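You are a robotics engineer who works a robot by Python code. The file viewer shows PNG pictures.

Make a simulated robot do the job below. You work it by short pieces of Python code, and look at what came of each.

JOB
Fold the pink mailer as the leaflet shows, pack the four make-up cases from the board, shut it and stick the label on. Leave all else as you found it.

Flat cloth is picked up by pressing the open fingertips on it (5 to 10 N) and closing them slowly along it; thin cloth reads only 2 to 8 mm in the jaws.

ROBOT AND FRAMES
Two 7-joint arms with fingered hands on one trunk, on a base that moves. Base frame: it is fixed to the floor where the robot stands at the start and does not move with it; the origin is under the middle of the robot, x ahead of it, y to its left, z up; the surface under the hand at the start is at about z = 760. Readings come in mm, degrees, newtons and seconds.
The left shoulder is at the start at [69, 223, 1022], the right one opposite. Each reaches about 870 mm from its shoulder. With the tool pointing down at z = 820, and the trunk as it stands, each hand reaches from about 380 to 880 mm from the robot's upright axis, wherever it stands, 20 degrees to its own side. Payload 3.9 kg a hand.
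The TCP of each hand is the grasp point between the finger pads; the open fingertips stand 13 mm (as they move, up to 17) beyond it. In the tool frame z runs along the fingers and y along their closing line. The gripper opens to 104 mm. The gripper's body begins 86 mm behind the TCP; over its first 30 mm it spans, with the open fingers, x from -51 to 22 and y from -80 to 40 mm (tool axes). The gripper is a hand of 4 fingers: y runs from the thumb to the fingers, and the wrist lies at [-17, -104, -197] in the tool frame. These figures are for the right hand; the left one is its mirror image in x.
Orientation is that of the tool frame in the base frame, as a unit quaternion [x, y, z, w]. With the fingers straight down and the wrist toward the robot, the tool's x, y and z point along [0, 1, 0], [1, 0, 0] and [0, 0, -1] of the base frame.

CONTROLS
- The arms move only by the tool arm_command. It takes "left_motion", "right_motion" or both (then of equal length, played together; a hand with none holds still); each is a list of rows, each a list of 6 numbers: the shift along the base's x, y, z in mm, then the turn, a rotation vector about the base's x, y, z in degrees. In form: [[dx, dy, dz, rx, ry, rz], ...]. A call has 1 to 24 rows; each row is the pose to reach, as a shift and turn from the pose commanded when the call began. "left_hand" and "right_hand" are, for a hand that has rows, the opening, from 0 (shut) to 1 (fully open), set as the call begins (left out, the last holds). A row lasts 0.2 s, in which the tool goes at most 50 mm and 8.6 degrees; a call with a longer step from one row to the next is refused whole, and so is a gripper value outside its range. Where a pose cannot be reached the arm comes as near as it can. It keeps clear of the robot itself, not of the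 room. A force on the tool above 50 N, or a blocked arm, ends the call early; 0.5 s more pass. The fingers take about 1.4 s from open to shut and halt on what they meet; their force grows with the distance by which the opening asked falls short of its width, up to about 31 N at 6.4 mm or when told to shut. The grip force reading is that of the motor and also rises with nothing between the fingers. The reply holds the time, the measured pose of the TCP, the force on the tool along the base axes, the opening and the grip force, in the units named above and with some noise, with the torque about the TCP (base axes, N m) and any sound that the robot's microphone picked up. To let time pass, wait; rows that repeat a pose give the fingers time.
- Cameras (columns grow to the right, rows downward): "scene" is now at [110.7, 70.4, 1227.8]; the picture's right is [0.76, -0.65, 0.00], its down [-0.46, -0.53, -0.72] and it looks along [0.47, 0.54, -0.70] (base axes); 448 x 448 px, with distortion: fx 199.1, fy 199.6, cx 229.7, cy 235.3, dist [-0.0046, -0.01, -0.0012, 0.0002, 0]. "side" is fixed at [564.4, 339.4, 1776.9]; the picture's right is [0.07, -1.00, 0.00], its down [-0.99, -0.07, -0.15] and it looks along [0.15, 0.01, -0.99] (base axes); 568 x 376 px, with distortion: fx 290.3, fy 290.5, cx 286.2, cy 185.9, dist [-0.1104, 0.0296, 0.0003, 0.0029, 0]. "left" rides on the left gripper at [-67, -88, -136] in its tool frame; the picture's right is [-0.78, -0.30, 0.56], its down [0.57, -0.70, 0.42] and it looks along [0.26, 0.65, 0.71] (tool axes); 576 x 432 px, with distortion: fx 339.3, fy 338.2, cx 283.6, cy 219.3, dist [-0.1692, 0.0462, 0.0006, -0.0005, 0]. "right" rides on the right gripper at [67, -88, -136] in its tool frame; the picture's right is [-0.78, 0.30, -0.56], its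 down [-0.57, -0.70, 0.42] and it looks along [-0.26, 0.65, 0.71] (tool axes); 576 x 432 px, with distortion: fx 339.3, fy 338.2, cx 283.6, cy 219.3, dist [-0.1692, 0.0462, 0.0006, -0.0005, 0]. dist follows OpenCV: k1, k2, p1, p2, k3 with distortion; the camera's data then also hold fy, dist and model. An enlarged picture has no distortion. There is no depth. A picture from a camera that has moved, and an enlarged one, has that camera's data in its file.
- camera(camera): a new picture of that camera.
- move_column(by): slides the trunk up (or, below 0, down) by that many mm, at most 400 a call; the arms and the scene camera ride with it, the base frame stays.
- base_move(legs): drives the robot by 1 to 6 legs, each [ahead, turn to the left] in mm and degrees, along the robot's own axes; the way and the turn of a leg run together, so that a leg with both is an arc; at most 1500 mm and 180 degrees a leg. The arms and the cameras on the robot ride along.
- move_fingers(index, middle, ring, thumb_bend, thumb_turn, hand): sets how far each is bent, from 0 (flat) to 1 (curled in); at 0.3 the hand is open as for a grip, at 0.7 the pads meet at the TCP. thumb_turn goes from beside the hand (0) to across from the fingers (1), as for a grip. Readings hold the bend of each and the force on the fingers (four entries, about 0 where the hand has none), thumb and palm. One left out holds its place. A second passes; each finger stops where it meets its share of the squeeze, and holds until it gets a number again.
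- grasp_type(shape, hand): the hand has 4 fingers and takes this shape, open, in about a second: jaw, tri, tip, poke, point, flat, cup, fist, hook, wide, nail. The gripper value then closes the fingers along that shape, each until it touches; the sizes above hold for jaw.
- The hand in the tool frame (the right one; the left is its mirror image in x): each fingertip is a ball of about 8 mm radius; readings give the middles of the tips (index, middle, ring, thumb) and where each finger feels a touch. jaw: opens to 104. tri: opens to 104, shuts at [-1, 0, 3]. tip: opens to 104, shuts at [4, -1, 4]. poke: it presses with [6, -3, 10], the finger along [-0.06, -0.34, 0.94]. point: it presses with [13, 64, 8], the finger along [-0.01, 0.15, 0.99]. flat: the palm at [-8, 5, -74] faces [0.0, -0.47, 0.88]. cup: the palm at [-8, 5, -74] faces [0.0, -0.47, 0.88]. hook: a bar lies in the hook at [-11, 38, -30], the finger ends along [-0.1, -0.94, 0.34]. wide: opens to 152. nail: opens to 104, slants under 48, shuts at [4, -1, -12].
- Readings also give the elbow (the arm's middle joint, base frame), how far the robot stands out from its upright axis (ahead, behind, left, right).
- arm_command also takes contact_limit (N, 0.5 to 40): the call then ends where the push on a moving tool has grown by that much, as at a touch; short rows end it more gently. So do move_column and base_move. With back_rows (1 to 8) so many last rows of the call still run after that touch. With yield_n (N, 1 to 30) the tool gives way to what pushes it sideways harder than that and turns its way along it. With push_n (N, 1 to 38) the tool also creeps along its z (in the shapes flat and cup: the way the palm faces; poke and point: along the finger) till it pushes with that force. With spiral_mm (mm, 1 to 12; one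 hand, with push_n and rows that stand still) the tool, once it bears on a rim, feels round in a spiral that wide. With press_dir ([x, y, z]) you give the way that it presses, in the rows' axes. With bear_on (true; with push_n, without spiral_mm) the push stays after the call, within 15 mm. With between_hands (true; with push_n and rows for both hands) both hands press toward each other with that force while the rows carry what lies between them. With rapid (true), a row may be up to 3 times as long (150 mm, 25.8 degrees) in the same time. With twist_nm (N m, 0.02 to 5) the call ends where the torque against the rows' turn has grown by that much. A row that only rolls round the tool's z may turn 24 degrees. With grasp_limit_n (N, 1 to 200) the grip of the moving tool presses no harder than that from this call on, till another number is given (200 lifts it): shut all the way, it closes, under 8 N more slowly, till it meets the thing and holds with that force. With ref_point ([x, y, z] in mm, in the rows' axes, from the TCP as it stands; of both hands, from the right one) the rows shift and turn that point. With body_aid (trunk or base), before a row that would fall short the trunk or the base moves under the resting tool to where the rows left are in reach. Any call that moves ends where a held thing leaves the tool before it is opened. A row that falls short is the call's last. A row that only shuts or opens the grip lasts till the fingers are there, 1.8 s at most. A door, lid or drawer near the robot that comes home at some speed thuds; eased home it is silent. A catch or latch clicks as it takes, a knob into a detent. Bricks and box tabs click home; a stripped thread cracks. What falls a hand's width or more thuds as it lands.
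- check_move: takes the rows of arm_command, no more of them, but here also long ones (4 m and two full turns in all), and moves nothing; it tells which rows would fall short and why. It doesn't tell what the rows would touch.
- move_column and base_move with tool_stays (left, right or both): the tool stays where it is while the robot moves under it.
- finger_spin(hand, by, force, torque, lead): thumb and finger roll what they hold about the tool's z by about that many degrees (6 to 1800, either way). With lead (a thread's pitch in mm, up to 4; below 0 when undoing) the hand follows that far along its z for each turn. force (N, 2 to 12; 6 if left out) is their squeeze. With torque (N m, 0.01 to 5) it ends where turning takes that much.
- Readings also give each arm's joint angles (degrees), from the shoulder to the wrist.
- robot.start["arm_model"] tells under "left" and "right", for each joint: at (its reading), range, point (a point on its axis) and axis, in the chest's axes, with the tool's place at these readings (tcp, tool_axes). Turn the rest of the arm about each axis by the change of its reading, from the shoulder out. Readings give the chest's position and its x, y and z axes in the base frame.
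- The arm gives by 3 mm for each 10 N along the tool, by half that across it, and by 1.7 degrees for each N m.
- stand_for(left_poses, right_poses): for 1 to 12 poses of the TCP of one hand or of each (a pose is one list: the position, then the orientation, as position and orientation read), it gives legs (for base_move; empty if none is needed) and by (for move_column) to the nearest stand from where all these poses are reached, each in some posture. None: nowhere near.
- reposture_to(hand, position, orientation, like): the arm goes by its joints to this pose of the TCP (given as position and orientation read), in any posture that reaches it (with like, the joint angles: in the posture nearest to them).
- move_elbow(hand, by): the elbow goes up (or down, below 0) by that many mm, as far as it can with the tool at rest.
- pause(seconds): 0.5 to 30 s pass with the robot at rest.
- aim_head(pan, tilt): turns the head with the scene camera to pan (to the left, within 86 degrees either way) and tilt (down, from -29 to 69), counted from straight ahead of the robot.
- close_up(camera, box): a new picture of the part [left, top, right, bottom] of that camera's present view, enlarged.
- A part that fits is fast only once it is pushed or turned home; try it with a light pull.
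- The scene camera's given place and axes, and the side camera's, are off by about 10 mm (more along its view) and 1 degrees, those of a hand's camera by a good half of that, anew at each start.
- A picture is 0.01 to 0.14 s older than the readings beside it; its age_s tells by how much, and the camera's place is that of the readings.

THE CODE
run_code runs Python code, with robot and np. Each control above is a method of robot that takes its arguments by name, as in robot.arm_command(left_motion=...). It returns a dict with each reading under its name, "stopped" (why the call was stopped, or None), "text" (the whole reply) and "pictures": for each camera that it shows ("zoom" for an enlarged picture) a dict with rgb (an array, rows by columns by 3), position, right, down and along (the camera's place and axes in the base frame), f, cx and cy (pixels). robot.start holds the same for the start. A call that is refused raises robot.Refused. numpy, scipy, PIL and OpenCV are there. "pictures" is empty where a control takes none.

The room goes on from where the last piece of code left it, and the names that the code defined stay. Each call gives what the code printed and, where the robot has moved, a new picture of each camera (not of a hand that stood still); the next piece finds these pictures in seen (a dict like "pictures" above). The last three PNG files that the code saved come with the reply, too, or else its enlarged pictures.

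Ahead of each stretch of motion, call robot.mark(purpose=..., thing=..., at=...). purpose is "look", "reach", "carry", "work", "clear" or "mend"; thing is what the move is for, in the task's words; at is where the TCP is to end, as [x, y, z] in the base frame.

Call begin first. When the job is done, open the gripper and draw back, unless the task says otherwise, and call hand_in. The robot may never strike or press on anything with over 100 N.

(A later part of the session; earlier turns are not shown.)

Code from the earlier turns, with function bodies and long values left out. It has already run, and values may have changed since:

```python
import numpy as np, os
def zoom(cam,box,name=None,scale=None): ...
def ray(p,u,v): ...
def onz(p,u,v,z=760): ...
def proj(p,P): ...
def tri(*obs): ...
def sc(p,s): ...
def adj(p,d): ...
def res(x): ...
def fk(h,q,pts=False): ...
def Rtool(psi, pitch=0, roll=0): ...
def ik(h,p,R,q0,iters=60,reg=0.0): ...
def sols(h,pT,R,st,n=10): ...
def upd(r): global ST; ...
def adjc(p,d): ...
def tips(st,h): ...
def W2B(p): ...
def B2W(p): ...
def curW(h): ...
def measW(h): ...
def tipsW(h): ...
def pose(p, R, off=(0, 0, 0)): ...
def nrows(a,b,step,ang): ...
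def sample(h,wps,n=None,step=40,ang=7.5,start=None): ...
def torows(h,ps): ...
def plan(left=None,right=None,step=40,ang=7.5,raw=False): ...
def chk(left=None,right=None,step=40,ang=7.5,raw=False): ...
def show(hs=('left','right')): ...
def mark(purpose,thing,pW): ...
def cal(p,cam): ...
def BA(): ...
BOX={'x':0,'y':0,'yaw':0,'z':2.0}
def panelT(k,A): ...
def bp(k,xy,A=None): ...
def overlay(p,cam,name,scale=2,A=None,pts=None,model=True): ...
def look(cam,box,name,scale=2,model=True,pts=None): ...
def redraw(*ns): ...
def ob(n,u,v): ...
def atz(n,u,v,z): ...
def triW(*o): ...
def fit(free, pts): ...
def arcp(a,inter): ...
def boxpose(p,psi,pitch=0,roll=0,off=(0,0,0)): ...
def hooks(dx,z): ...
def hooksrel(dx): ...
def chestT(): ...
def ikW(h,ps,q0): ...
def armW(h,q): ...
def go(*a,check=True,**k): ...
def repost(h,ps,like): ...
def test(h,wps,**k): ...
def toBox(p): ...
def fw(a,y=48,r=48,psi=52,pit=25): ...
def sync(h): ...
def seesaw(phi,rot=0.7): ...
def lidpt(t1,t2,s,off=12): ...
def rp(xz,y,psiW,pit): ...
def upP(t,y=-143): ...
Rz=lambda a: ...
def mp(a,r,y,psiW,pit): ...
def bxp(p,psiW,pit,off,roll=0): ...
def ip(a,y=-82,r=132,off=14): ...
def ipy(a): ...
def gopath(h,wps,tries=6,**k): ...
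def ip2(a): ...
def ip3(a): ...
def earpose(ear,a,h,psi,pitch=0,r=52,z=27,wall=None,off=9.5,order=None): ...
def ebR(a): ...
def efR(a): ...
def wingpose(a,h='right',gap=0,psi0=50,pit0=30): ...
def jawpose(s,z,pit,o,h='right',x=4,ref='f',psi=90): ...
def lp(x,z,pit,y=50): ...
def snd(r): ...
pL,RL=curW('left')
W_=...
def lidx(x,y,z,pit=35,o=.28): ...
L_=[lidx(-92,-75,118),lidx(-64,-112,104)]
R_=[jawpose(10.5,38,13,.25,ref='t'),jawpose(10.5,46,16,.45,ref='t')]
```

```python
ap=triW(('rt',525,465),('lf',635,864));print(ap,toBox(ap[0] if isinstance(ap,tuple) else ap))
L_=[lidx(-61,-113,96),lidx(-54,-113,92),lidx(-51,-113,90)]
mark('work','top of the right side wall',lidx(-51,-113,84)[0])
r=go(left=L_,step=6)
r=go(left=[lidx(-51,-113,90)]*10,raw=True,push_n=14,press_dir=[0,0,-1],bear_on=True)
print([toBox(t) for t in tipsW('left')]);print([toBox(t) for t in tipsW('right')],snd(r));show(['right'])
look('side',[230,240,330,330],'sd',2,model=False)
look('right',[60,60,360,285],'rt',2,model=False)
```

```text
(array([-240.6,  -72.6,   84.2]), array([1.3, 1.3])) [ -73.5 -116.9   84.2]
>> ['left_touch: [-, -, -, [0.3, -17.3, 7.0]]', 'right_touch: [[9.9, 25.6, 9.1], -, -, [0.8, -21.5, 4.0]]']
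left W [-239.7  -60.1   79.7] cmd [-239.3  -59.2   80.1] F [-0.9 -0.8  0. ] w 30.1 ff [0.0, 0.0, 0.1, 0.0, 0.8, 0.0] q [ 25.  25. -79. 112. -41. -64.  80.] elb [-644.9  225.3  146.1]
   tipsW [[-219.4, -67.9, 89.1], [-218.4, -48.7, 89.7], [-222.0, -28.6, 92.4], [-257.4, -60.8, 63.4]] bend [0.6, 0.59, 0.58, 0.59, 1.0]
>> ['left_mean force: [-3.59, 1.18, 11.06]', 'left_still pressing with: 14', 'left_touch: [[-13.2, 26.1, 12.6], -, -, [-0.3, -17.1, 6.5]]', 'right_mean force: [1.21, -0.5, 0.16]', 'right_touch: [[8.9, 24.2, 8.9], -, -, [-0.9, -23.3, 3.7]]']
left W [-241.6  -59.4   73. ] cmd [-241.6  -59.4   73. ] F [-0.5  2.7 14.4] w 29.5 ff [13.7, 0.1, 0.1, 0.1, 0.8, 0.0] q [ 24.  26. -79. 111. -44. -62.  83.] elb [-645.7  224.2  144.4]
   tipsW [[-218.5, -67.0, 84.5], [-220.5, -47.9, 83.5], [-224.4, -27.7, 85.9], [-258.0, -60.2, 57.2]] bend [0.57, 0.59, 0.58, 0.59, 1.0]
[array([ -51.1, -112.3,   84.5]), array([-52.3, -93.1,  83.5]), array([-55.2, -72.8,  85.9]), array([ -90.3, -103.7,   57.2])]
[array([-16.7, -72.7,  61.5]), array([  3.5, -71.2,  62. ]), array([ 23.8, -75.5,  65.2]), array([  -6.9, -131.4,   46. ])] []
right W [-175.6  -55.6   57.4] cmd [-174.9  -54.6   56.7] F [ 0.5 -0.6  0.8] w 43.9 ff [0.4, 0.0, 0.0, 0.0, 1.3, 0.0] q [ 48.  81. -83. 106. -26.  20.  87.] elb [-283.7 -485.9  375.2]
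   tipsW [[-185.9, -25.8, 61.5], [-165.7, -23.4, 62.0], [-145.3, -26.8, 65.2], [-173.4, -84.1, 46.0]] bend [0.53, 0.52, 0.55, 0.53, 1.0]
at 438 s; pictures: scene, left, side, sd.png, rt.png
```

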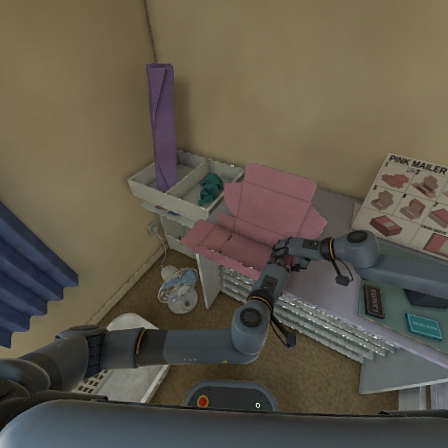

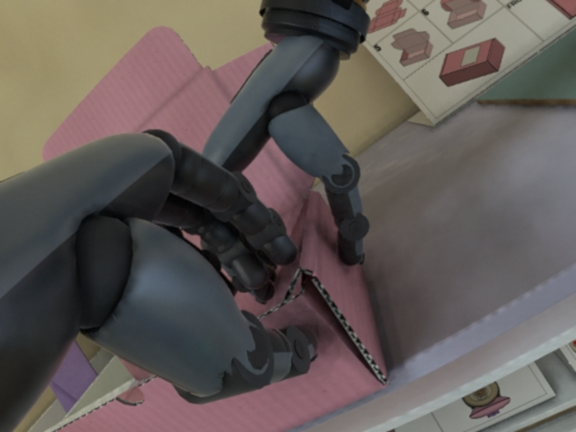

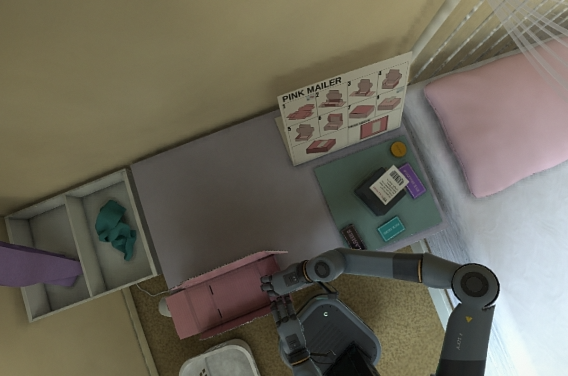

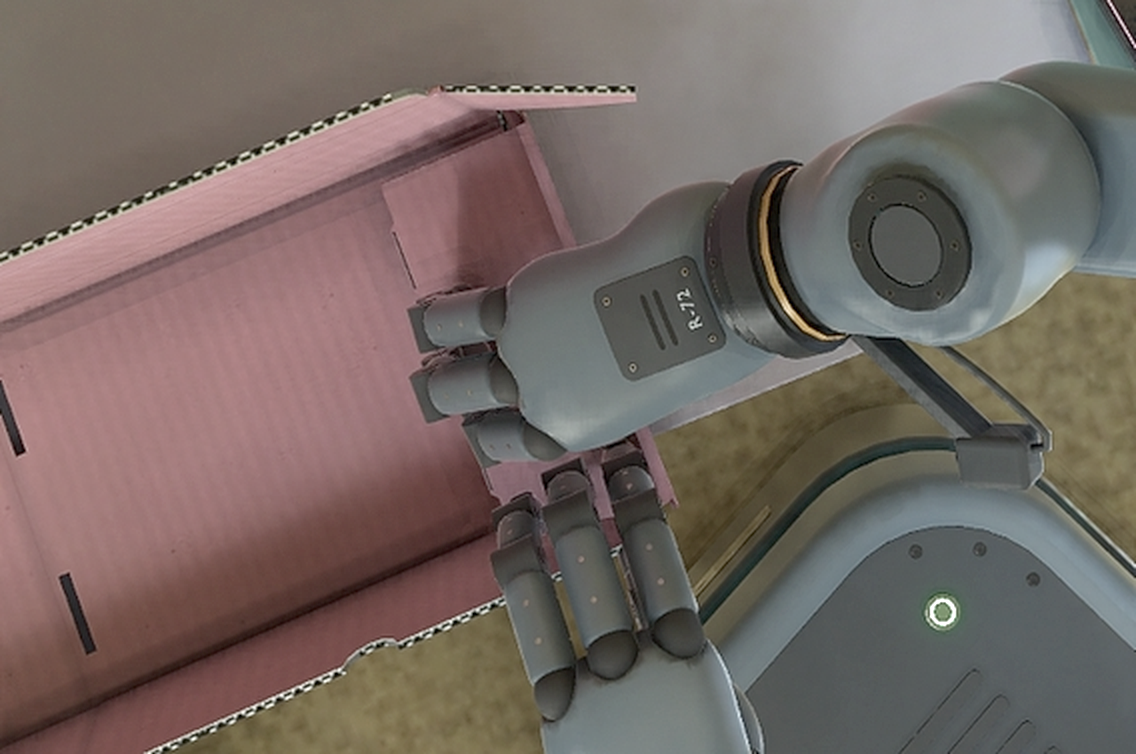

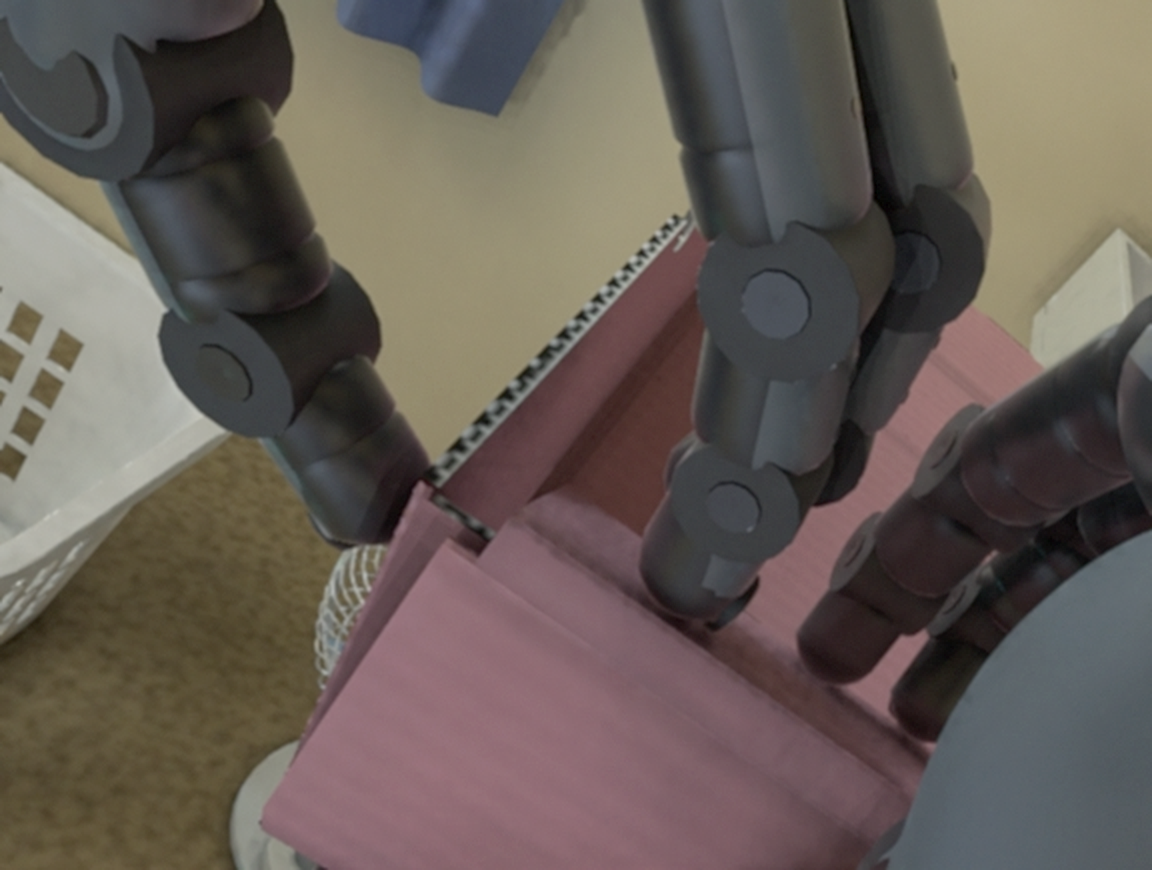

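```python
look('left',[230,170,430,400],'lf',2,model=False)
look('scene',[170,170,330,330],'sc',2.3)
```

```text
at 438 s; pictures: lf.png, sc.png
```

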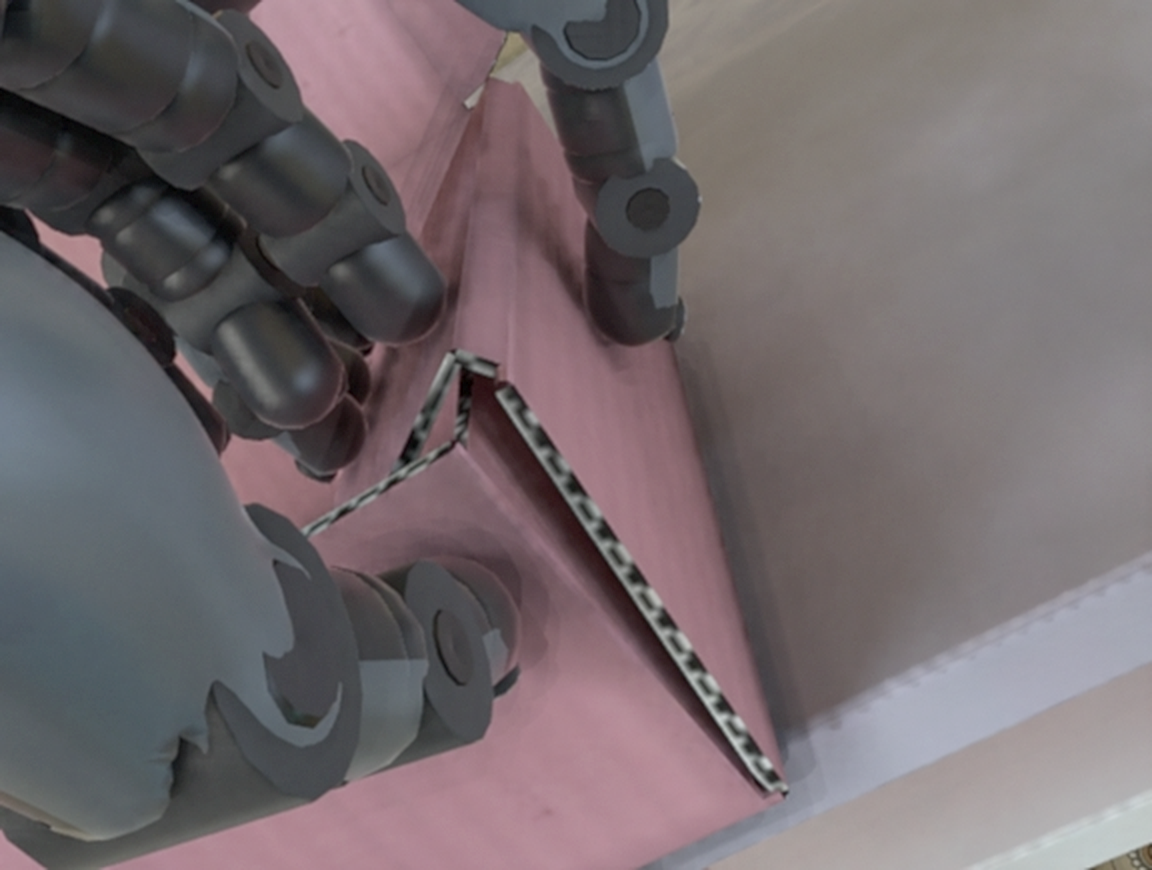

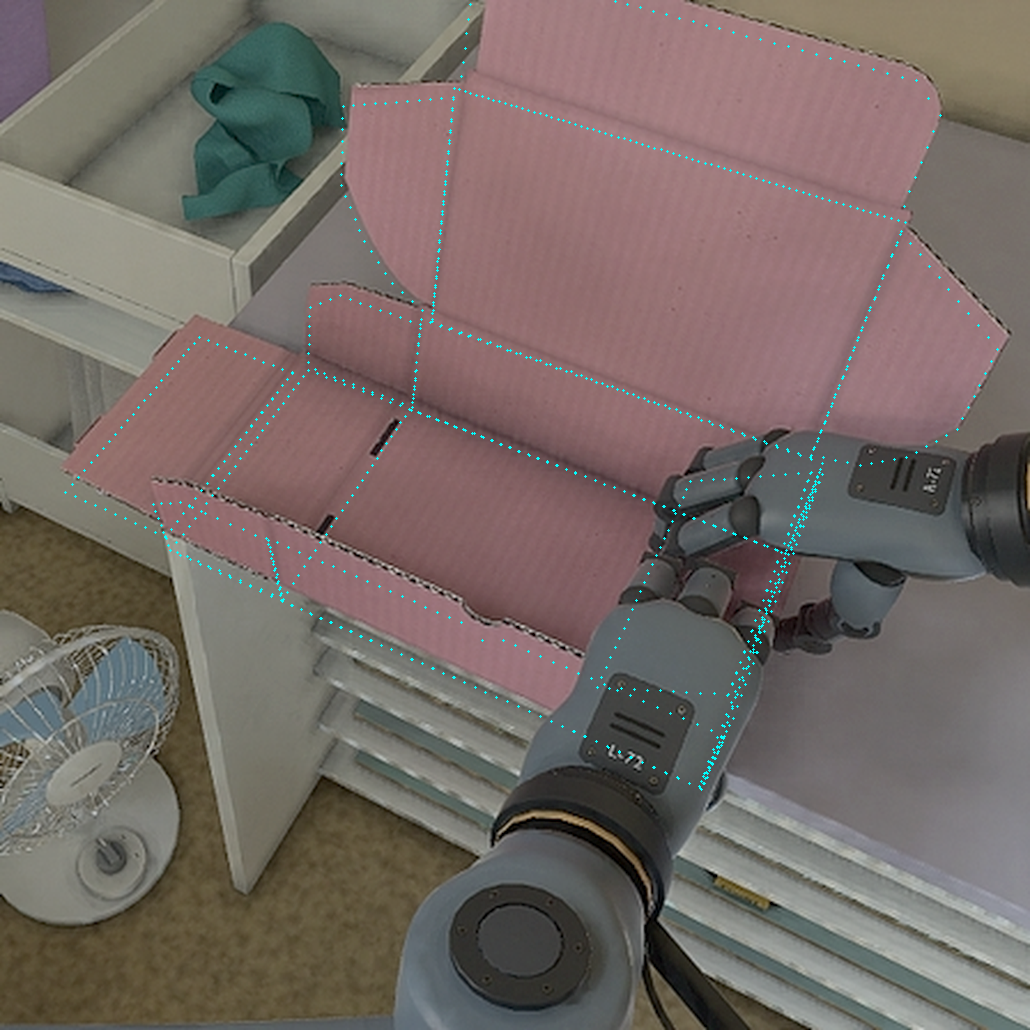

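```python
for n,a,b in(('base corner',(262,826),(783,793)),('side top',(450,540),(502,388)),('apex',(512,518),(456,352)),('front top',(420,484),(462,442))):
    t=triW(('rt',)+a,('lf',)+b);print(n,toBox(t[0]),t[1])
pL,RL=curW('left')
r=go(left=[(pL+np.array([0,0,10]),RL),(pL+np.array([0,-3,16]),RL)],step=8)
sync('left');print([toBox(t) for t in tipsW('left')])
look('left',[230,170,430,400],'lf',2,model=False)
look('right',[60,60,360,285],'rt',2,model=False)
```

```text
base corner [ -75.2 -118.     1.9] [0.4 0.4]
side top [ -76.1 -123.9   74.7] [1. 1.]
apex [ -71.9 -120.9   80.5] [0.9 0.9]
front top [ -82.9 -117.9   74.4] [0.8 0.8]
>> ['left_touch: [[-12.4, 13.3, 11.3], -, -, -]', 'right_touch: [[9.3, 25.5, 8.6], -, -, [-0.4, -23.3, 3.9]]']
left W [-240.6  -62.1   81.4] cmd [-241.6  -62.4   89. ] F [-0.9  2.   2.5] w 29.5 ff [3.5, 0.0, 0.2, 0.1, 0.1, 0.0] q [ 24.  25. -79. 112. -42. -64.  80.] elb [-643.8  224.1  145.5]
   tipsW [[-227.3, -69.8, 87.5], [-219.3, -50.7, 91.5], [-223.1, -30.5, 94.0], [-258.4, -61.5, 67.0]] bend [0.68, 0.59, 0.58, 0.57, 1.0]
[array([ -60.1, -114.7,   87.5]), array([-51.2, -95.9,  91.5]), array([-54. , -75.6,  94. ]), array([ -90.7, -105. ,   67. ])]
at 439 s; pictures: scene, left, side, lf.png, rt.png
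```

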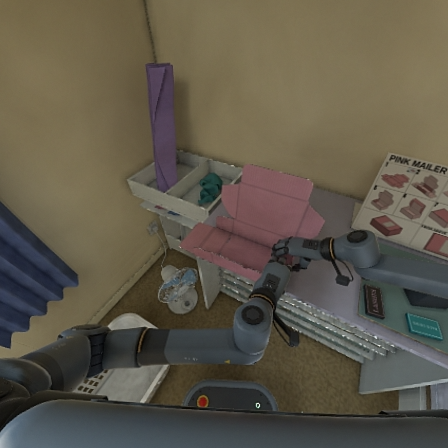

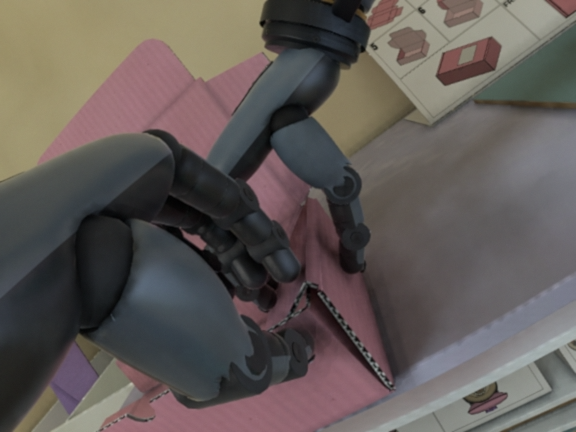

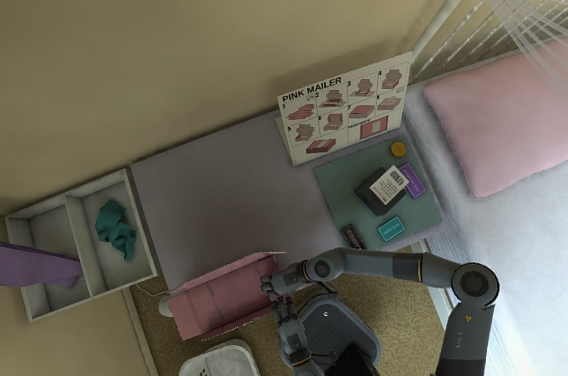

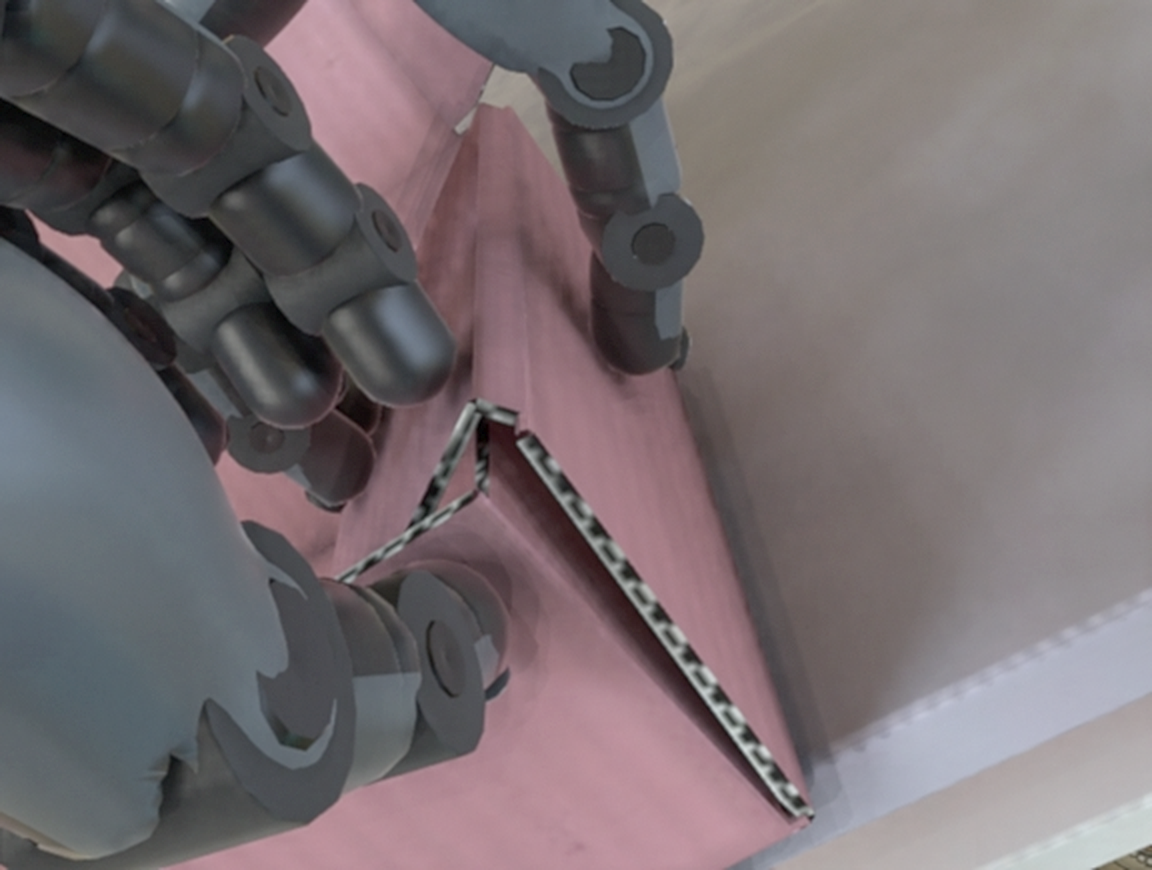

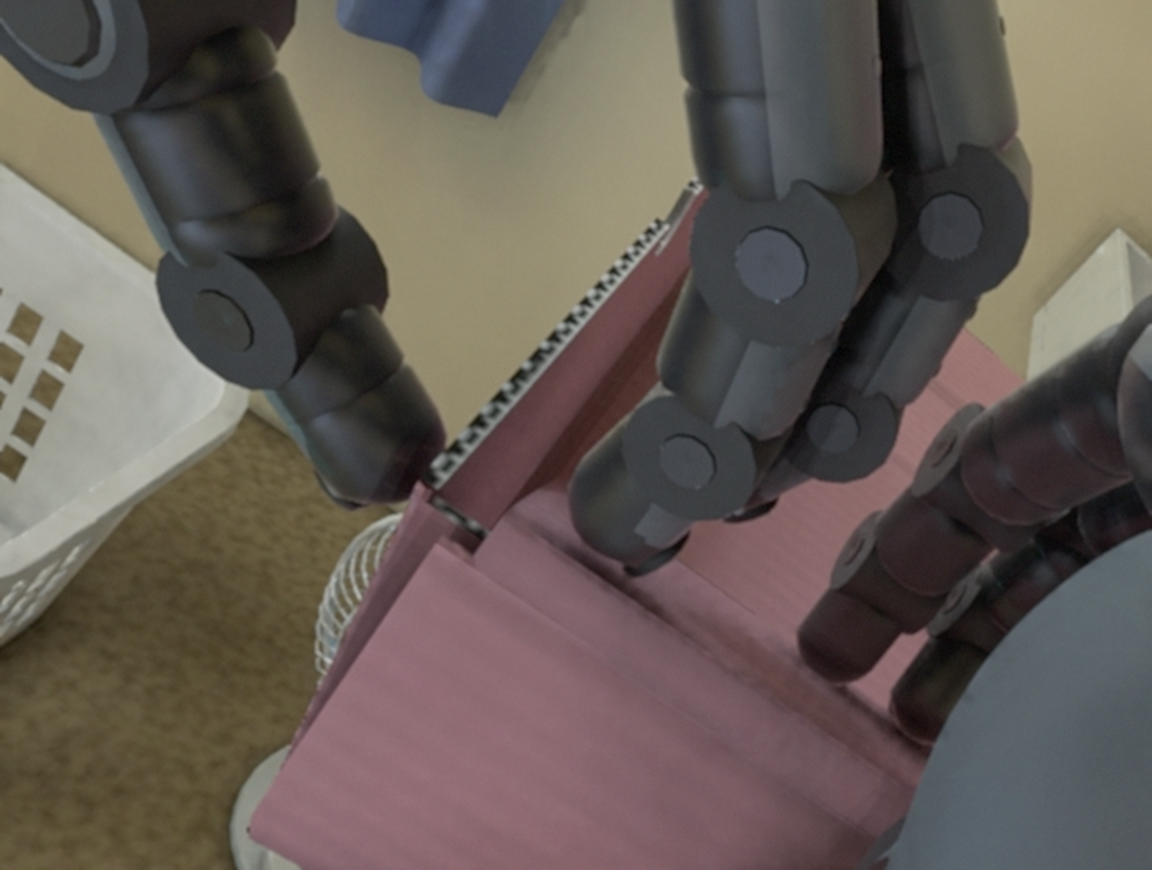

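```python
pL,RL=curW('left')
BOX.update(x=-168.5,y=52)
sync('right')
R_=[jawpose(10,58,5,.45,ref='t',x=0)]
r=go(left=[(pL+np.array([-2,0,9]),RL),(pL+np.array([-2,-3,13]),RL)],right=R_,left_hand=.33,step=6)
sync('left');print([toBox(t) for t in tipsW('left')]);print([toBox(t) for t in tipsW('right')])
look('left',[200,170,430,420],'lf',2,model=False)
look('right',[40,20,360,300],'rt',2,model=False)
look('side',[190,215,340,340],'sd',2)
```

```text
>> ['right_touch: [[9.2, 26.9, 9.2], [-14.7, 29.6, 12.8], -, [0.2, -22.6, 2.9]]']
left W [-240.6  -64.6   94.3] cmd [-242.1  -65.5   93.4] F [-1.   0.5  0.3] w 34.9 ff [0.1, 0.0, 0.0, 0.0, 0.0, 0.0] q [ 25.  24. -78. 114. -40. -65.  78.] elb [-638.6  219.3  145.6]
   tipsW [[-217.6, -72.7, 105.1], [-218.4, -53.2, 105.0], [-221.6, -31.4, 108.4], [-261.1, -64.9, 77.5]] bend [0.57, 0.57, 0.57, 0.55, 1.0]
right W [-176.3  -46.4   61.7] cmd [-175.   -48.2   62.8] F [-1.3  0.   1.2] w 43.8 ff [0.6, 0.6, 0.0, 0.1, 0.8, 0.0] q [  71.   79. -103.  105.  -42.   20.  112.] elb [-254.9 -450.1  420.7]
   tipsW [[-187.5, -16.2, 59.9], [-166.2, -14.0, 60.6], [-145.8, -16.9, 64.5], [-175.6, -76.1, 56.3]] bend [0.53, 0.52, 0.55, 0.53, 1.0]
[array([ -54.7, -122.4,  105.1]), array([ -54.6, -102.9,  105. ]), array([-56.8, -81. , 108.4]), array([ -97.8, -112.5,   77.5])]
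[array([-22.1, -67.2,  59.9]), array([ -0.6, -66. ,  60.6]), array([ 19.6, -69.9,  64.5]), array([ -12.9, -127.7,   56.3])]
at 440 s; pictures: scene, right, left, side, lf.png, rt.png, sd.png
```

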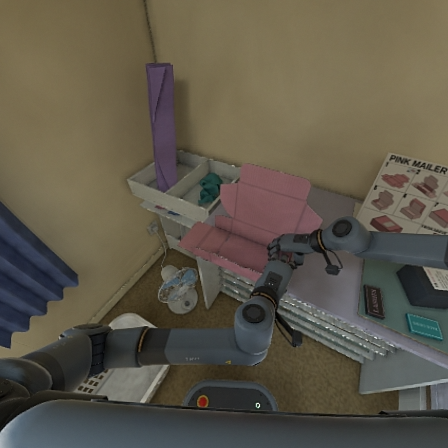

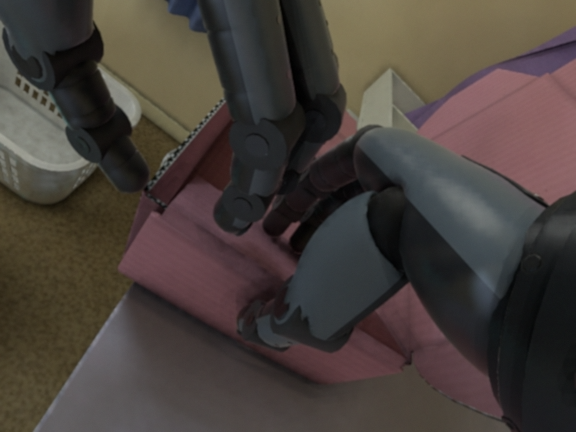

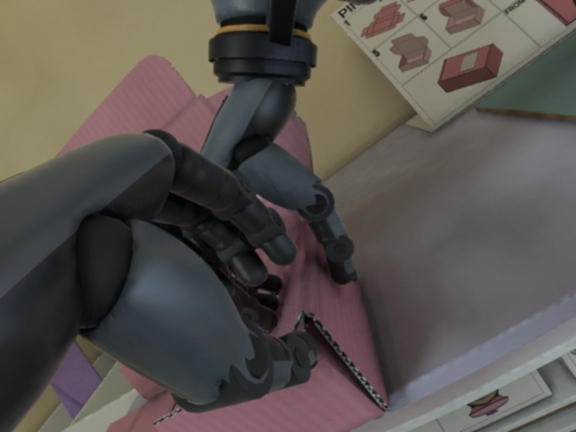

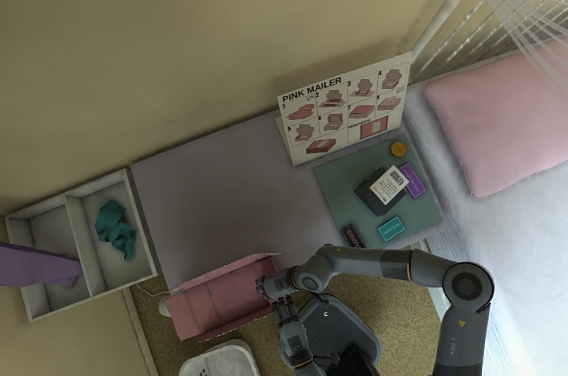

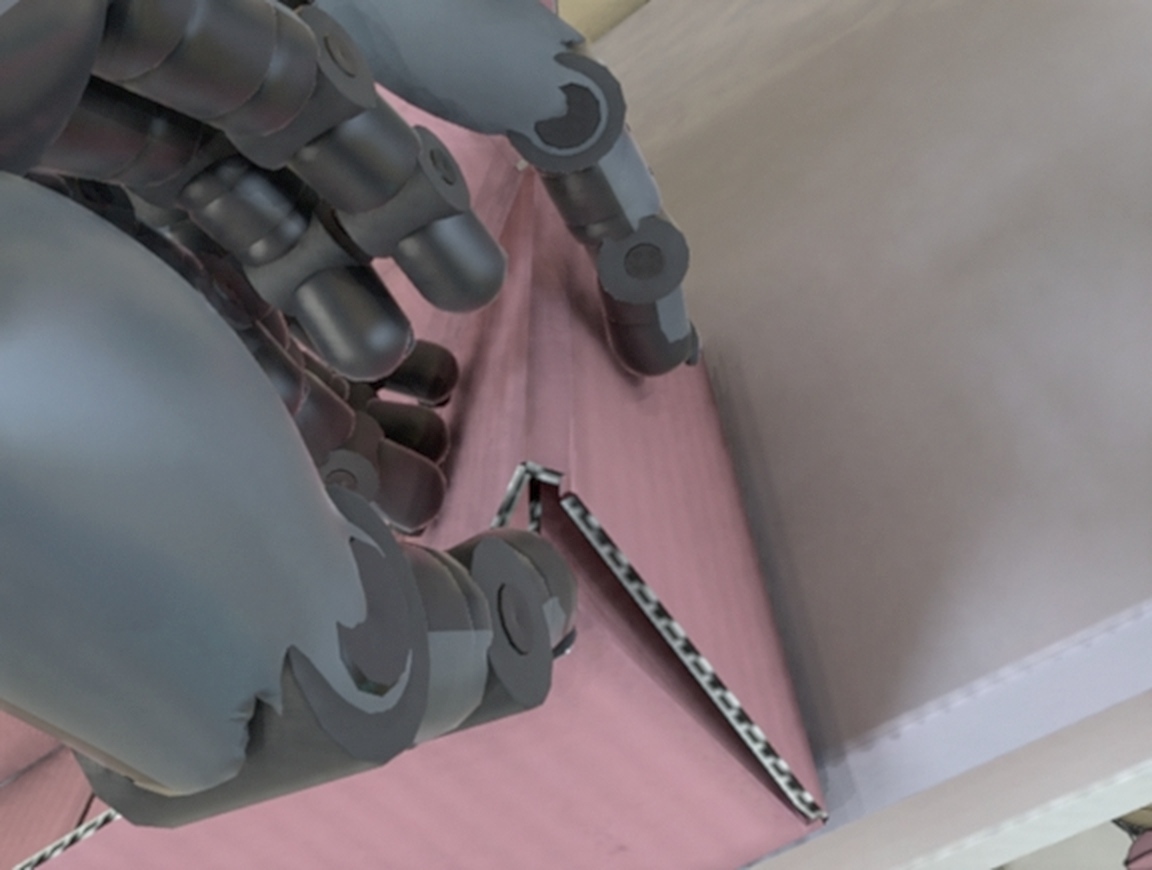

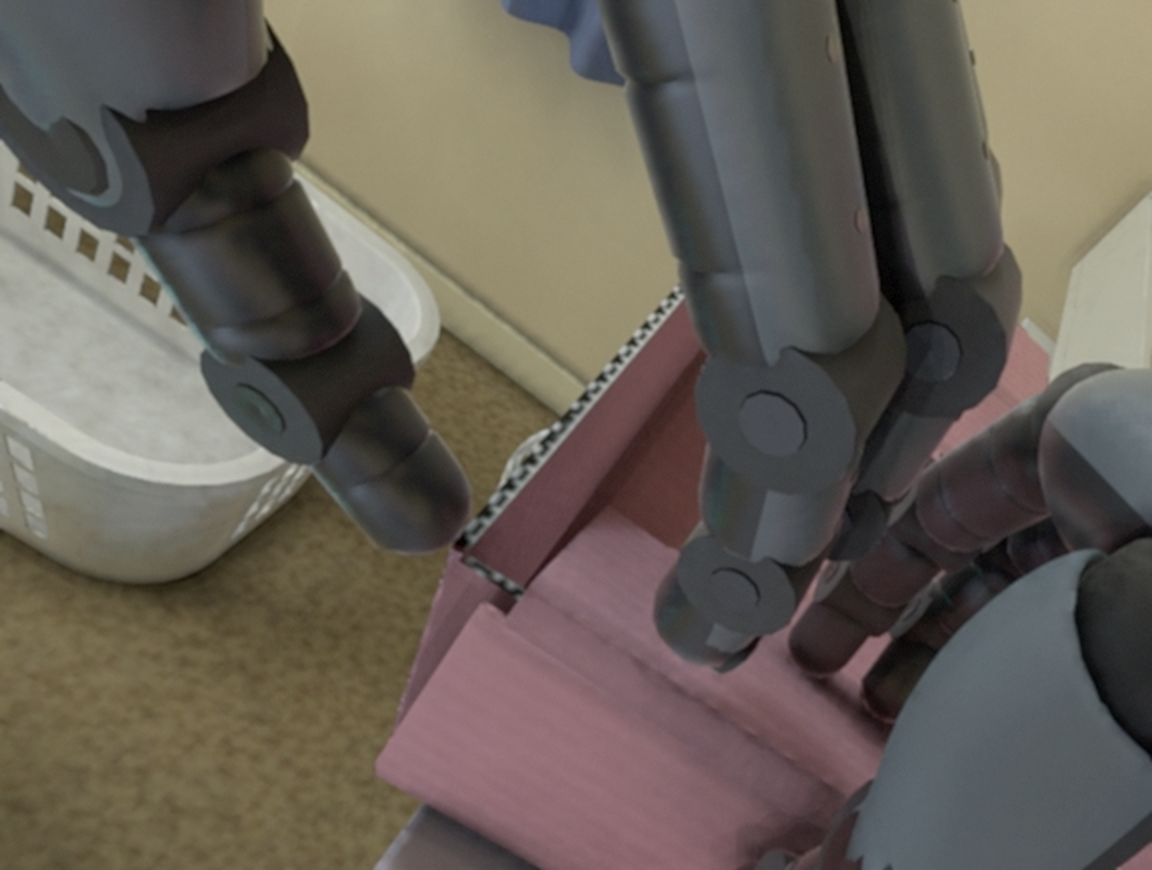

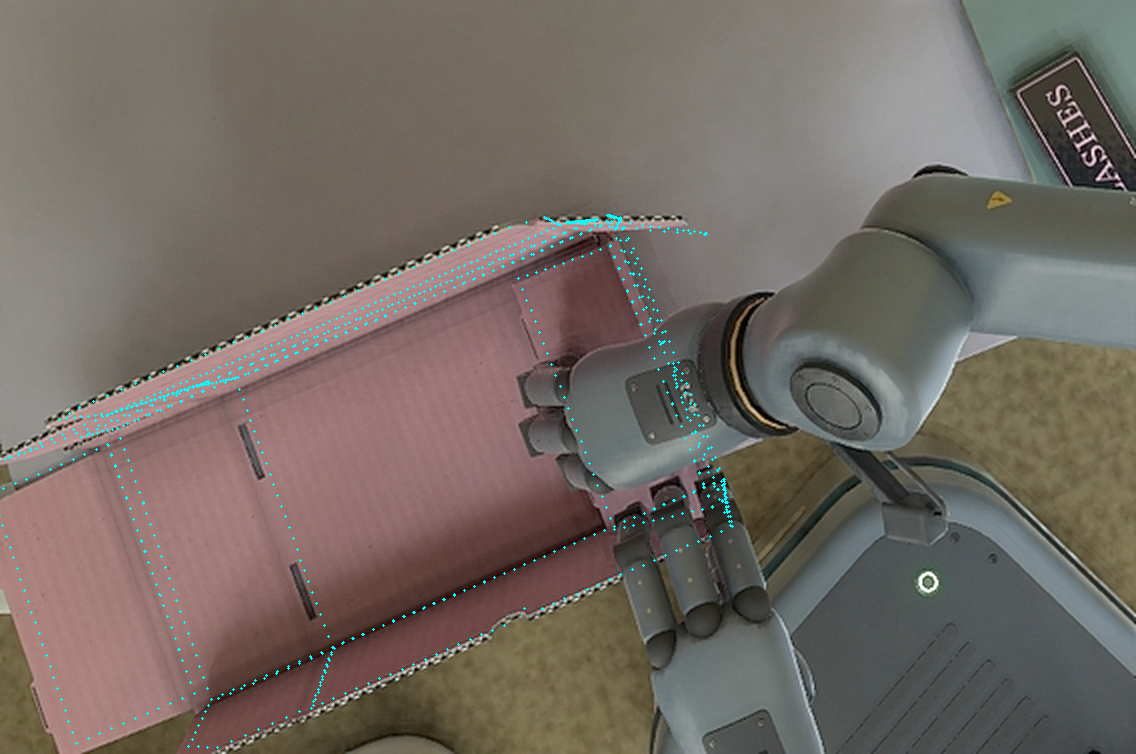

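```python
fit(['x','y','yaw'],[('sd',251,452,'base',(42.5,113)),('sd',304,591,'base',(-42.5,113)),('lf',822,820,'base',(-80.5,-122.5)),('rt',378,772,'base',(-80.5,-122.5))])
for n,a,b in(('base corner',(378,772),(822,820)),('side top',(487,603),(568,495)),('apex',(527,587),(528,465))):
    t=triW(('rt',)+a,('lf',)+b);print(n,toBox(t[0]),t[1])
print([toBox(t) for t in tipsW('left')]);print([toBox(t) for t in tipsW('right')])
look('scene',[170,170,330,330],'sc',2.3)
```

```text
{'x': -170.9, 'y': 63.1, 'yaw': 4.0} res mm [2.1 2.7 3.4 2.1]
base corner [ -82.2 -125.8    3.7] [1. 1.]
side top [ -82.9 -129.6   75.9] [1.8 1.8]
apex [ -79.5 -126.9   81.3] [1.6 1.6]
[array([ -56.1, -132.2,  105.1]), array([ -55.5, -112.7,  105. ]), array([-57.1, -90.8, 108.4]), array([ -98.9, -121.4,   77.5])]
[array([-22.1, -77.9,  59.9]), array([ -0.6, -77.2,  60.6]), array([ 19.5, -81.6,  64.5]), array([ -14.4, -138.5,   56.3])]
at 440 s; pictures: sc.png
```

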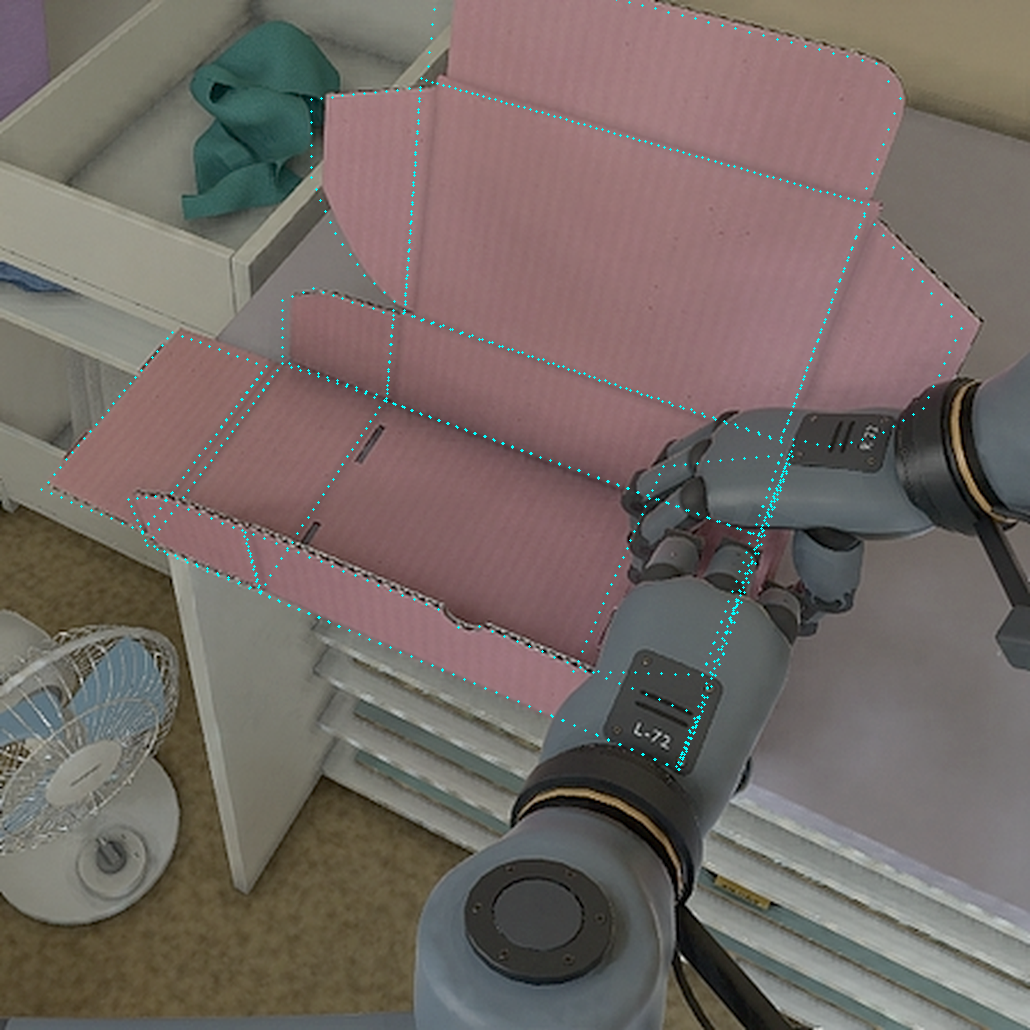

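```python
def lidx(x,y,z,pit=35,o=.33): return boxpose((x,y,z),0,pit,0,(-9.4,8+52*o,3.7))
print(lidx(-56,-132,105)[0],curW('left')[0])
r=go(left=[lidx(-55,-128,95),lidx(-55,-127.5,91)],step=6)
rows=[lidx(-55,y,91) for y in (-127.5,-127.5,-127.5,-127,-126,-125,-124,-123,-122,-121,-120.5,-120.5)]
r=go(left=rows,raw=True,push_n=12,press_dir=[0,0,-1],bear_on=True)
print([toBox(t) for t in tipsW('left')]);print([toBox(t) for t in tipsW('right')],snd(r));show(['right'])
look('left',[200,170,430,420],'lf',2,model=False)
look('right',[40,20,360,300],'rt',2,model=False)
look('side',[190,215,340,340],'sd',2)
```

```text
[-240.9  -64.7   93.6] [-240.6  -64.6   94.3]
>> ['right_touch: [[9.4, 25.6, 9.7], [-15.3, 30.5, 13.3], -, [-0.3, -21.9, 2.7]]']
left W [-242.3  -59.4   79.4] cmd [-240.2  -60.1   79.6] F [ 0.3 -0.  -0.1] w 32.7 ff [0.0, 0.0, 0.0, 0.0, 0.0, 0.0] q [ 24.  24. -79. 112. -42. -65.  80.] elb [-645.6  216.9  142. ]
   tipsW [[-219.1, -67.0, 90.1], [-220.3, -47.6, 90.1], [-223.8, -25.9, 93.6], [-262.4, -60.3, 61.7]] bend [0.57, 0.57, 0.57, 0.58, 1.0]
>> ['left_touch: [[-10.8, 25.9, 9.9], -, -, -]', 'right_touch: [-, [-14.5, 30.8, 13.2], -, -]']
STOPPED stopped in row 12 (right hand): the held thing left the tool; the commanded pose is now the measured one
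left W [-241.8  -58.3   74.2] cmd [-241.8  -58.3   74.2] F [-0.6 -0.9  3.5] w 34.6 ff [2.8, 0.0, 0.0, 0.0, 0.2, 0.1] q [ 23.  25. -78. 111. -46. -63.  82.] elb [-653.   218.7  140.7]
   tipsW [[-217.4, -66.3, 87.4], [-221.1, -46.1, 84.9], [-228.1, -26.1, 85.2], [-260.0, -59.7, 58.7]] bend [0.55, 0.58, 0.61, 0.57, 1.0]
[array([ -55.5, -125.9,   87.4]), array([ -57.7, -105.4,   84.9]), array([-63.2, -85. ,  85.2]), array([ -97.4, -116.3,   58.7])]
[array([-21.5, -77.8,  60.9]), array([ -0.6, -77.4,  60.9]), array([ 20.2, -79.6,  64.8]), array([ -14.3, -139.7,   55.5])] []
right W [-176.2  -46.6   62. ] cmd [-175.   -48.2   62.8] F [-0.4  0.4  0.6] w 45.8 ff [0.1, 0.6, 0.1, 0.1, 0.1, 0.0] q [  71.   79. -103.  105.  -42.   20.  112.] elb [-254.9 -450.1  420.7]
   tipsW [[-186.9, -16.0, 60.9], [-166.1, -14.1, 60.9], [-145.2, -14.9, 64.8], [-175.4, -77.3, 55.5]] bend [0.52, 0.51, 0.53, 0.52, 1.0]
at 444 s; pictures: scene, left, side, lf.png, rt.png, sd.png
```

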